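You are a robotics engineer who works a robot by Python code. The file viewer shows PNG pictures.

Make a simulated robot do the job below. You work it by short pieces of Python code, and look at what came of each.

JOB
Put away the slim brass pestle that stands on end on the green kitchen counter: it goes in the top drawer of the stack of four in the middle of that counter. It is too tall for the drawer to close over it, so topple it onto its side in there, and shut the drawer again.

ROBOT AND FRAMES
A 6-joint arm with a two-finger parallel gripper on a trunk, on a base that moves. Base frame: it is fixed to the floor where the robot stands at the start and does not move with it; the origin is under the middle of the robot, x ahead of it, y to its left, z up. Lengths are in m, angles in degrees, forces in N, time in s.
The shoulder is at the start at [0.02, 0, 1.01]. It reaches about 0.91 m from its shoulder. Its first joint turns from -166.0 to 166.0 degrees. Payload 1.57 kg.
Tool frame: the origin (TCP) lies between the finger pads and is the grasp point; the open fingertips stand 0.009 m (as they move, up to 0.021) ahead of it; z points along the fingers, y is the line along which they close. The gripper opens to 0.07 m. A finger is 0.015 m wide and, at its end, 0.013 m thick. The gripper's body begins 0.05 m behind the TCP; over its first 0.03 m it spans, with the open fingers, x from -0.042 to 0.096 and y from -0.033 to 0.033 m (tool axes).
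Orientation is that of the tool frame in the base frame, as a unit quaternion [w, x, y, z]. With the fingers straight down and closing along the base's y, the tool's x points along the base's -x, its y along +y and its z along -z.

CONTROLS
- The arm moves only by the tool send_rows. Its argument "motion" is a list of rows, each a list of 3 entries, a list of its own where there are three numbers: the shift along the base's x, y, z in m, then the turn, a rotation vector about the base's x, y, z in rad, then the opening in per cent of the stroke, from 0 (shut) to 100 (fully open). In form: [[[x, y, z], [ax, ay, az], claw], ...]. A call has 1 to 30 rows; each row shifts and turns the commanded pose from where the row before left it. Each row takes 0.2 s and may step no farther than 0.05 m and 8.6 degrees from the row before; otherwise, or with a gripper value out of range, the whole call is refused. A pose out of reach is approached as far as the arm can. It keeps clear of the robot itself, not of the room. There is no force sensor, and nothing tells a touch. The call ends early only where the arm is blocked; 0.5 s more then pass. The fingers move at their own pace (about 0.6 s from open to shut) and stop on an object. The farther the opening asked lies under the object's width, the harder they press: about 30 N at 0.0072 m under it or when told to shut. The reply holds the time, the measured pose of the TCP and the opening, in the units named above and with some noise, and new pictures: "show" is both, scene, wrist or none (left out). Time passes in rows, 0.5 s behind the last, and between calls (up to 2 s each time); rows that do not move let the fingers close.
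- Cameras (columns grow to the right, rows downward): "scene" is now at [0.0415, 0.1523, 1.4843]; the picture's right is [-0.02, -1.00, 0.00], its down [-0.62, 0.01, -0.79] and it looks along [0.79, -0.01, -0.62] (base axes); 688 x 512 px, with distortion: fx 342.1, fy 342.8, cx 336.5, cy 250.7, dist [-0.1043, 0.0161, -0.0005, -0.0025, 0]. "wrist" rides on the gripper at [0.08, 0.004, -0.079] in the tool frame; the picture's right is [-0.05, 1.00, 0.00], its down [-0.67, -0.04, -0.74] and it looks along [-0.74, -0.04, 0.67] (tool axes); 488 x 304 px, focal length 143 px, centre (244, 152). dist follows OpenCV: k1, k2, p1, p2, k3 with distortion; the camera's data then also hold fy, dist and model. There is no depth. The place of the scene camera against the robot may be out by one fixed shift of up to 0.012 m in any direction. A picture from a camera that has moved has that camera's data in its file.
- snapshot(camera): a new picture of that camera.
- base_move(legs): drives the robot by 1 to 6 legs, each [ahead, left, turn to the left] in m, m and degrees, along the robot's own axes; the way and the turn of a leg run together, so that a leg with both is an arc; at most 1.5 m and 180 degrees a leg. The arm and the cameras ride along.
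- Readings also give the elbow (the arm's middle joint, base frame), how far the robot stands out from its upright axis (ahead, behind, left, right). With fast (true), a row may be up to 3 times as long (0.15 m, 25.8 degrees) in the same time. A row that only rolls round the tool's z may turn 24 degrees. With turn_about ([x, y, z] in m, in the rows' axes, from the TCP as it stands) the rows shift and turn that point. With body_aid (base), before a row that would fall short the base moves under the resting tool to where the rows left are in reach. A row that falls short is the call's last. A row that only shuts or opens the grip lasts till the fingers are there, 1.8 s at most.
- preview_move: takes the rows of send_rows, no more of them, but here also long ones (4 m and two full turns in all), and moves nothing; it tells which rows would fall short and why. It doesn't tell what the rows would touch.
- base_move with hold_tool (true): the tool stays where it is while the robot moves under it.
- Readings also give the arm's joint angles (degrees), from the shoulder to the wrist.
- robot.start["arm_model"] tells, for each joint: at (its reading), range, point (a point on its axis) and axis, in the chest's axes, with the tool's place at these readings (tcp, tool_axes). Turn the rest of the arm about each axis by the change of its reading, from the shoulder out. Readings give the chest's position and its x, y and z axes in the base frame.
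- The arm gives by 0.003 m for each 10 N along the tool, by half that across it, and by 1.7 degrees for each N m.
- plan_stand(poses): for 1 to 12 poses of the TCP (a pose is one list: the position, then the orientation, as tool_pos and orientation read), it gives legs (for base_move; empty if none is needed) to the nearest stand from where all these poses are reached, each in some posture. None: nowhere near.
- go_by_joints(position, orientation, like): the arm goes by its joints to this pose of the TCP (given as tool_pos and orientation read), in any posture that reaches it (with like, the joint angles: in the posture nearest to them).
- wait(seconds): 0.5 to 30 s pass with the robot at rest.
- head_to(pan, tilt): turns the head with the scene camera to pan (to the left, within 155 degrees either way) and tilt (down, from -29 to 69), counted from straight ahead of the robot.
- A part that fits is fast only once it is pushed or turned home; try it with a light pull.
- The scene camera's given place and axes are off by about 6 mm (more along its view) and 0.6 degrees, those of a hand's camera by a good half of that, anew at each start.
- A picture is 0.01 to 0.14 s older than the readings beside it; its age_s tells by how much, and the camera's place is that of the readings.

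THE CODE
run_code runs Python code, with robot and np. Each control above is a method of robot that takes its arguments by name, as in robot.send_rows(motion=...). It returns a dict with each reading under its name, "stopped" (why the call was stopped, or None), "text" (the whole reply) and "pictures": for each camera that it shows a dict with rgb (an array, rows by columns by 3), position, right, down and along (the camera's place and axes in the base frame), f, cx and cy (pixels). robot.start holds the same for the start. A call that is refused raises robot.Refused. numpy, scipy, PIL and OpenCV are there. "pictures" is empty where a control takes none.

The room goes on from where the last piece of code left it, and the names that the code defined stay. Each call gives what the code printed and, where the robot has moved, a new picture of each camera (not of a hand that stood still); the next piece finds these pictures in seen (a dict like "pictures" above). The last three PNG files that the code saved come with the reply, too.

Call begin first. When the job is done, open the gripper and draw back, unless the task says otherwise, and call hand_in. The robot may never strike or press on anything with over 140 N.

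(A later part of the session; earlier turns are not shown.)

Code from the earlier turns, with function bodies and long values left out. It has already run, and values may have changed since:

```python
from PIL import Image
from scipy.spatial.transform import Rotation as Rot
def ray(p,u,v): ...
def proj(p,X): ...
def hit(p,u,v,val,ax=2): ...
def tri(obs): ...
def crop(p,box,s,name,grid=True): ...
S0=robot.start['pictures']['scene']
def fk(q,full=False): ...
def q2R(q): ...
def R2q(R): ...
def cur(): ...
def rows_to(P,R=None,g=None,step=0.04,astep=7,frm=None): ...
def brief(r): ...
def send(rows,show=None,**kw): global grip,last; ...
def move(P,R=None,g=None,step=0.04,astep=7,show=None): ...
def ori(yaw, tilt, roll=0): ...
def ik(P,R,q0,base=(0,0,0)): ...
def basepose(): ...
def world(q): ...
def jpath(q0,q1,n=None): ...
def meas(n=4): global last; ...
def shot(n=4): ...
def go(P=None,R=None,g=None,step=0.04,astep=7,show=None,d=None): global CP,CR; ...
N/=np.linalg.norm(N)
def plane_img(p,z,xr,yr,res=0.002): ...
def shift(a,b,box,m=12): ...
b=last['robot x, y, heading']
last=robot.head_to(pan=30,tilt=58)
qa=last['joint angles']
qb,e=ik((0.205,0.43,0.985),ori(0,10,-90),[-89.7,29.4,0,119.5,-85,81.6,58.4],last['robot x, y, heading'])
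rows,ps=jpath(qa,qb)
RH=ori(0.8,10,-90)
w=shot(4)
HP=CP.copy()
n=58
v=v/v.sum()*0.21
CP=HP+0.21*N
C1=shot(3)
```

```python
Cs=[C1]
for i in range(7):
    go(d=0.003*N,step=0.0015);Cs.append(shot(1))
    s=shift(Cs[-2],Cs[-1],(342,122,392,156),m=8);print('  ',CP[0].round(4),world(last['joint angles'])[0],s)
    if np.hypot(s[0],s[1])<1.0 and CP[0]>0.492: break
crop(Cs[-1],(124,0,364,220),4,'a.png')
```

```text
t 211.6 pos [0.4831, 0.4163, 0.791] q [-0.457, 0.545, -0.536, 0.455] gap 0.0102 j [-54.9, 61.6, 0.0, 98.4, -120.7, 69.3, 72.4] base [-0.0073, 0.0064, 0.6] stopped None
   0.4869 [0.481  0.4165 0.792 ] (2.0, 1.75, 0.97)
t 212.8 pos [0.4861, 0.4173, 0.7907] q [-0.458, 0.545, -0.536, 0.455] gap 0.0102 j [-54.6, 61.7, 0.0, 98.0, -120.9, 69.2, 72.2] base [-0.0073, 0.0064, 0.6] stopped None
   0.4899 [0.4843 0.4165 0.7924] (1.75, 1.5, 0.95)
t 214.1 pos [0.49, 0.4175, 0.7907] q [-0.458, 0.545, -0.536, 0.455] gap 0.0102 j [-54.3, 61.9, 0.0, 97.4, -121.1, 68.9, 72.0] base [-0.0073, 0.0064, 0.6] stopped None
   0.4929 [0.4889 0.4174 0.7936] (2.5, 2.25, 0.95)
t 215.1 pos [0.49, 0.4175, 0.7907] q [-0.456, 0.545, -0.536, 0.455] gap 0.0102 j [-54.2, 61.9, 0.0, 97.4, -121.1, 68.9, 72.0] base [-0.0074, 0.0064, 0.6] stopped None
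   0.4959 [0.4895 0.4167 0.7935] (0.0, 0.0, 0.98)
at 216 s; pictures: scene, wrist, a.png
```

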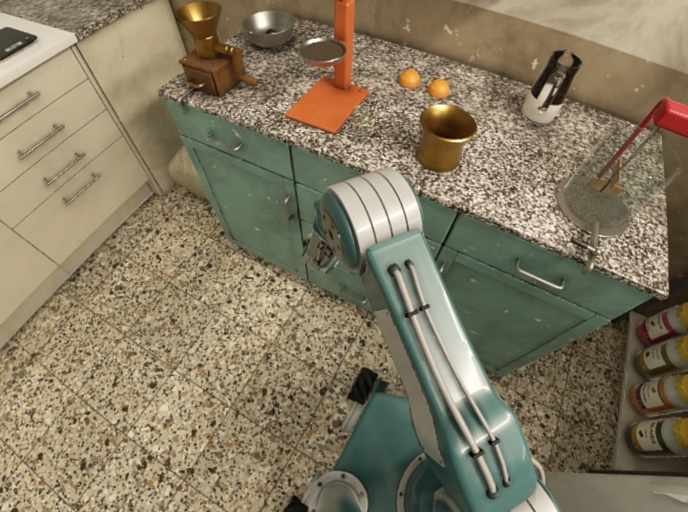

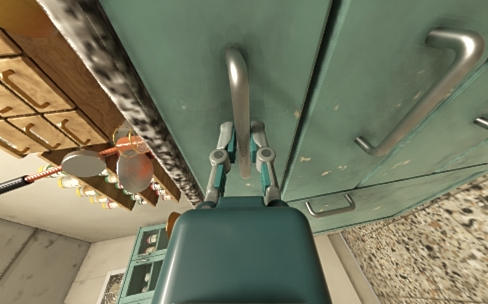

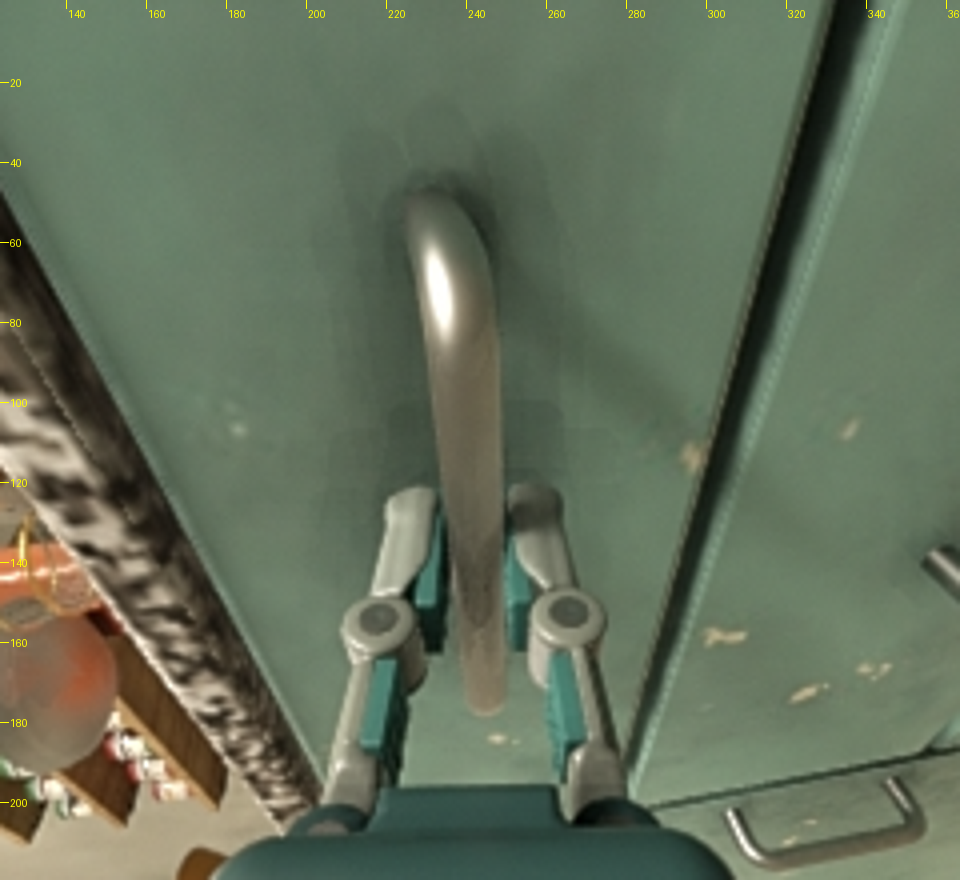

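```python
go(d=-0.003*N);go(g=60);go(g=60)
go(d=-0.06*N,step=0.012)
go((0.34,0.42,0.82),g=100,step=0.025)
go((0.33,0.42,0.90),step=0.025)
qa=last['joint angles']
qb,e=ik((0.33,0.42,1.02),ori(0,90),[-53,25,0,95,0,59,53],last['robot x, y, heading'])
rows,ps=jpath(qa,qb);print(max(p[0][0] for p in ps))
send(rows);CP,CR=meas(2)
go((0.38,0.15,1.13),ori(0,90))
go((0.40,-0.16,1.13),ori(0,90))
last=robot.head_to(pan=-1,tilt=38.2)
SF=last['pictures']['scene']
Image.fromarray(np.vstack([S0['rgb'][120:470,0:560],SF['rgb'][120:470,0:560]])).resize((1120,1400),Image.BICUBIC).save('a.png')
```

```text
t 216.0 pos [0.49, 0.4175, 0.7907] q [-0.456, 0.545, -0.536, 0.455] gap 0.0102 j [-54.3, 61.9, 0.0, 97.5, -121.1, 68.9, 72.0] base [-0.0073, 0.0064, 0.6] stopped None
t 216.8 pos [0.4905, 0.417, 0.7905] q [-0.456, 0.545, -0.536, 0.455] gap 0.0423 j [-54.2, 62.0, 0.0, 97.4, -121.2, 68.9, 72.0] base [-0.0072, 0.0064, 0.6] stopped None
t 217.1 pos [0.4902, 0.4171, 0.7905] q [-0.457, 0.546, -0.535, 0.455] gap 0.0423 j [-54.2, 62.0, 0.0, 97.4, -121.1, 68.9, 72.0] base [-0.0073, 0.0064, 0.6] stopped None
t 218.7 pos [0.4295, 0.4147, 0.7911] q [-0.457, 0.546, -0.535, 0.455] gap 0.0423 j [-60.0, 59.7, 0.0, 104.7, -116.9, 72.9, 75.7] base [-0.0073, 0.0064, 0.6] stopped None
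t 219.9 pos [0.3382, 0.419, 0.8207] q [-0.457, 0.546, -0.535, 0.455] gap 0.0699 j [-70.9, 53.4, 0.0, 113.5, -106.8, 76.2, 77.1] base [-0.0074, 0.0064, 0.5] stopped None
t 221.1 pos [0.3263, 0.4191, 0.9005] q [-0.456, 0.546, -0.535, 0.455] gap 0.0699 j [-72.3, 41.3, 0.0, 118.5, -103.5, 74.7, 69.7] base [-0.0073, 0.0064, 0.6] stopped None
0.35418677931907827
t 226.3 pos [0.3328, 0.4219, 1.0172] q [-0.002, 0.003, 1.0, -0.002] gap 0.0699 j [-51.7, 23.8, 0.0, 90.9, 0.2, 65.5, 52.5] base [-0.0073, 0.0064, 0.6] stopped None
t 229.5 pos [0.3779, 0.1468, 1.1278] q [0.001, 0.003, 1.0, 0.004] gap 0.0699 j [-20.5, -0.8, 0.0, 105.1, 0.4, 75.3, 21.2] base [-0.0073, 0.0064, 0.6] stopped None
t 232.2 pos [0.3965, -0.1633, 1.1295] q [0.0, 0.004, 1.0, 0.004] gap 0.0699 j [24.4, 3.9, 0.0, 99.5, 0.4, 76.6, -23.6] base [-0.0073, 0.0065, 0.6] stopped None
at 234 s; pictures: scene, wrist, a.png
```

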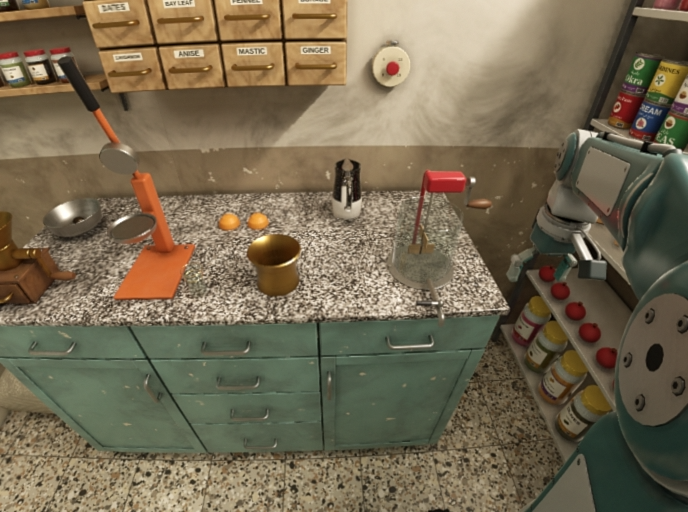

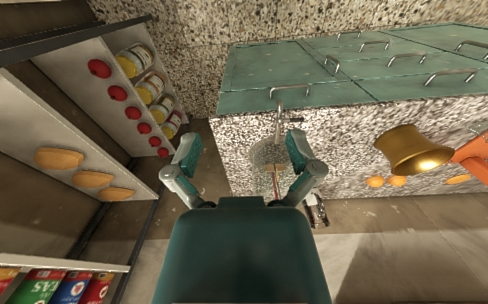

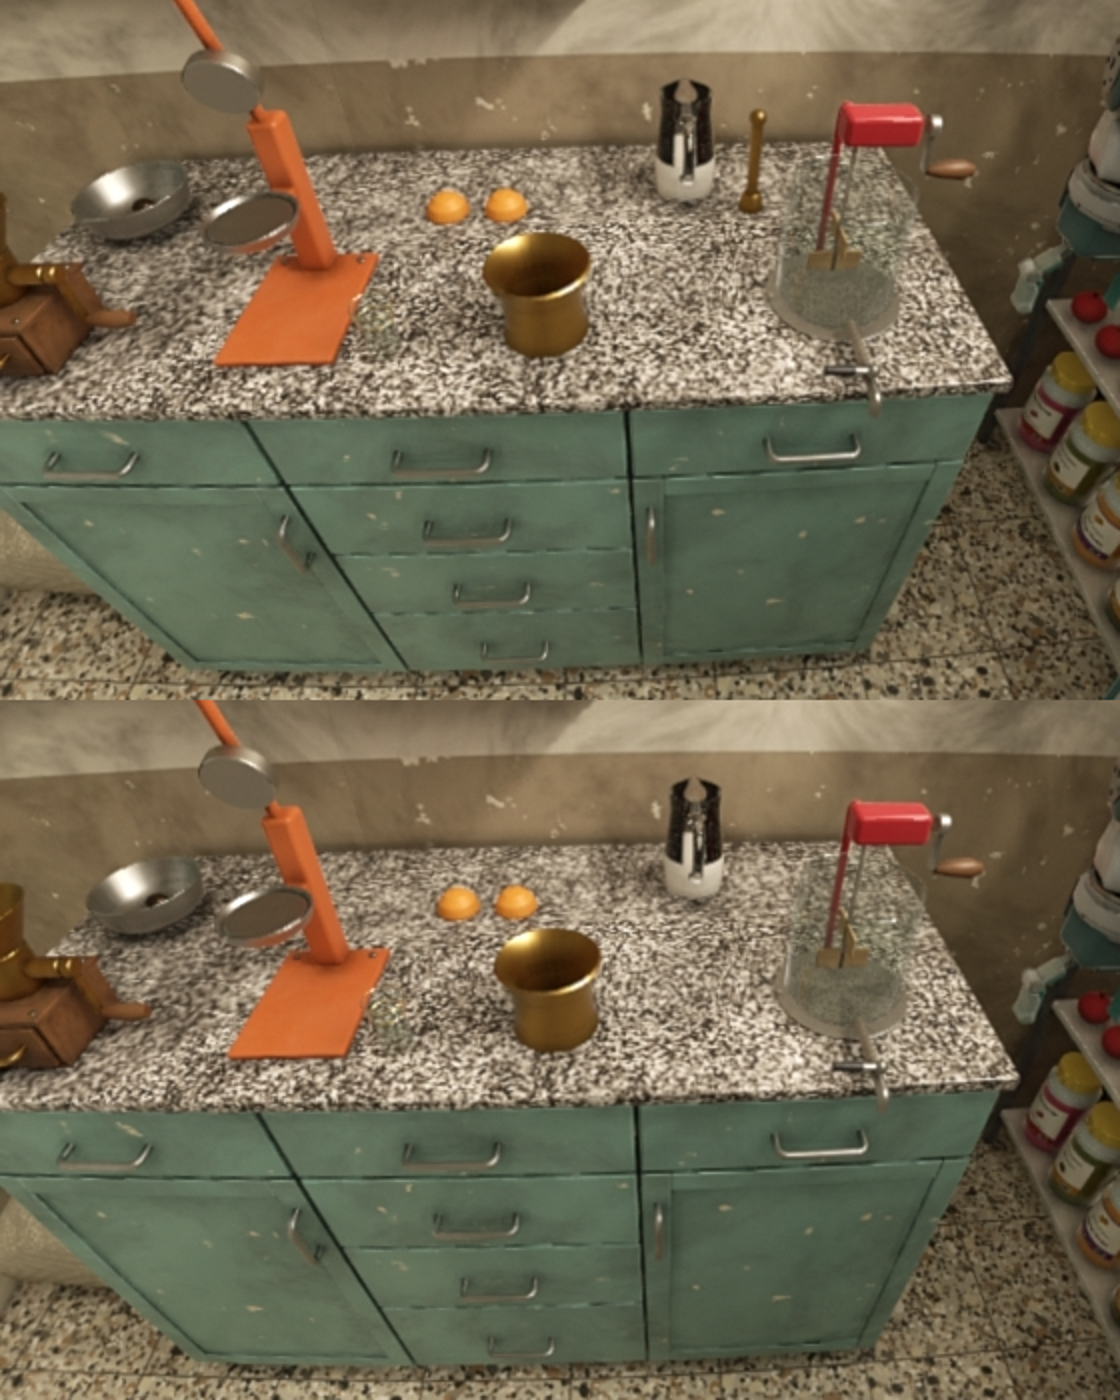

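Request:
hand_in()

```text
Handed in.
```

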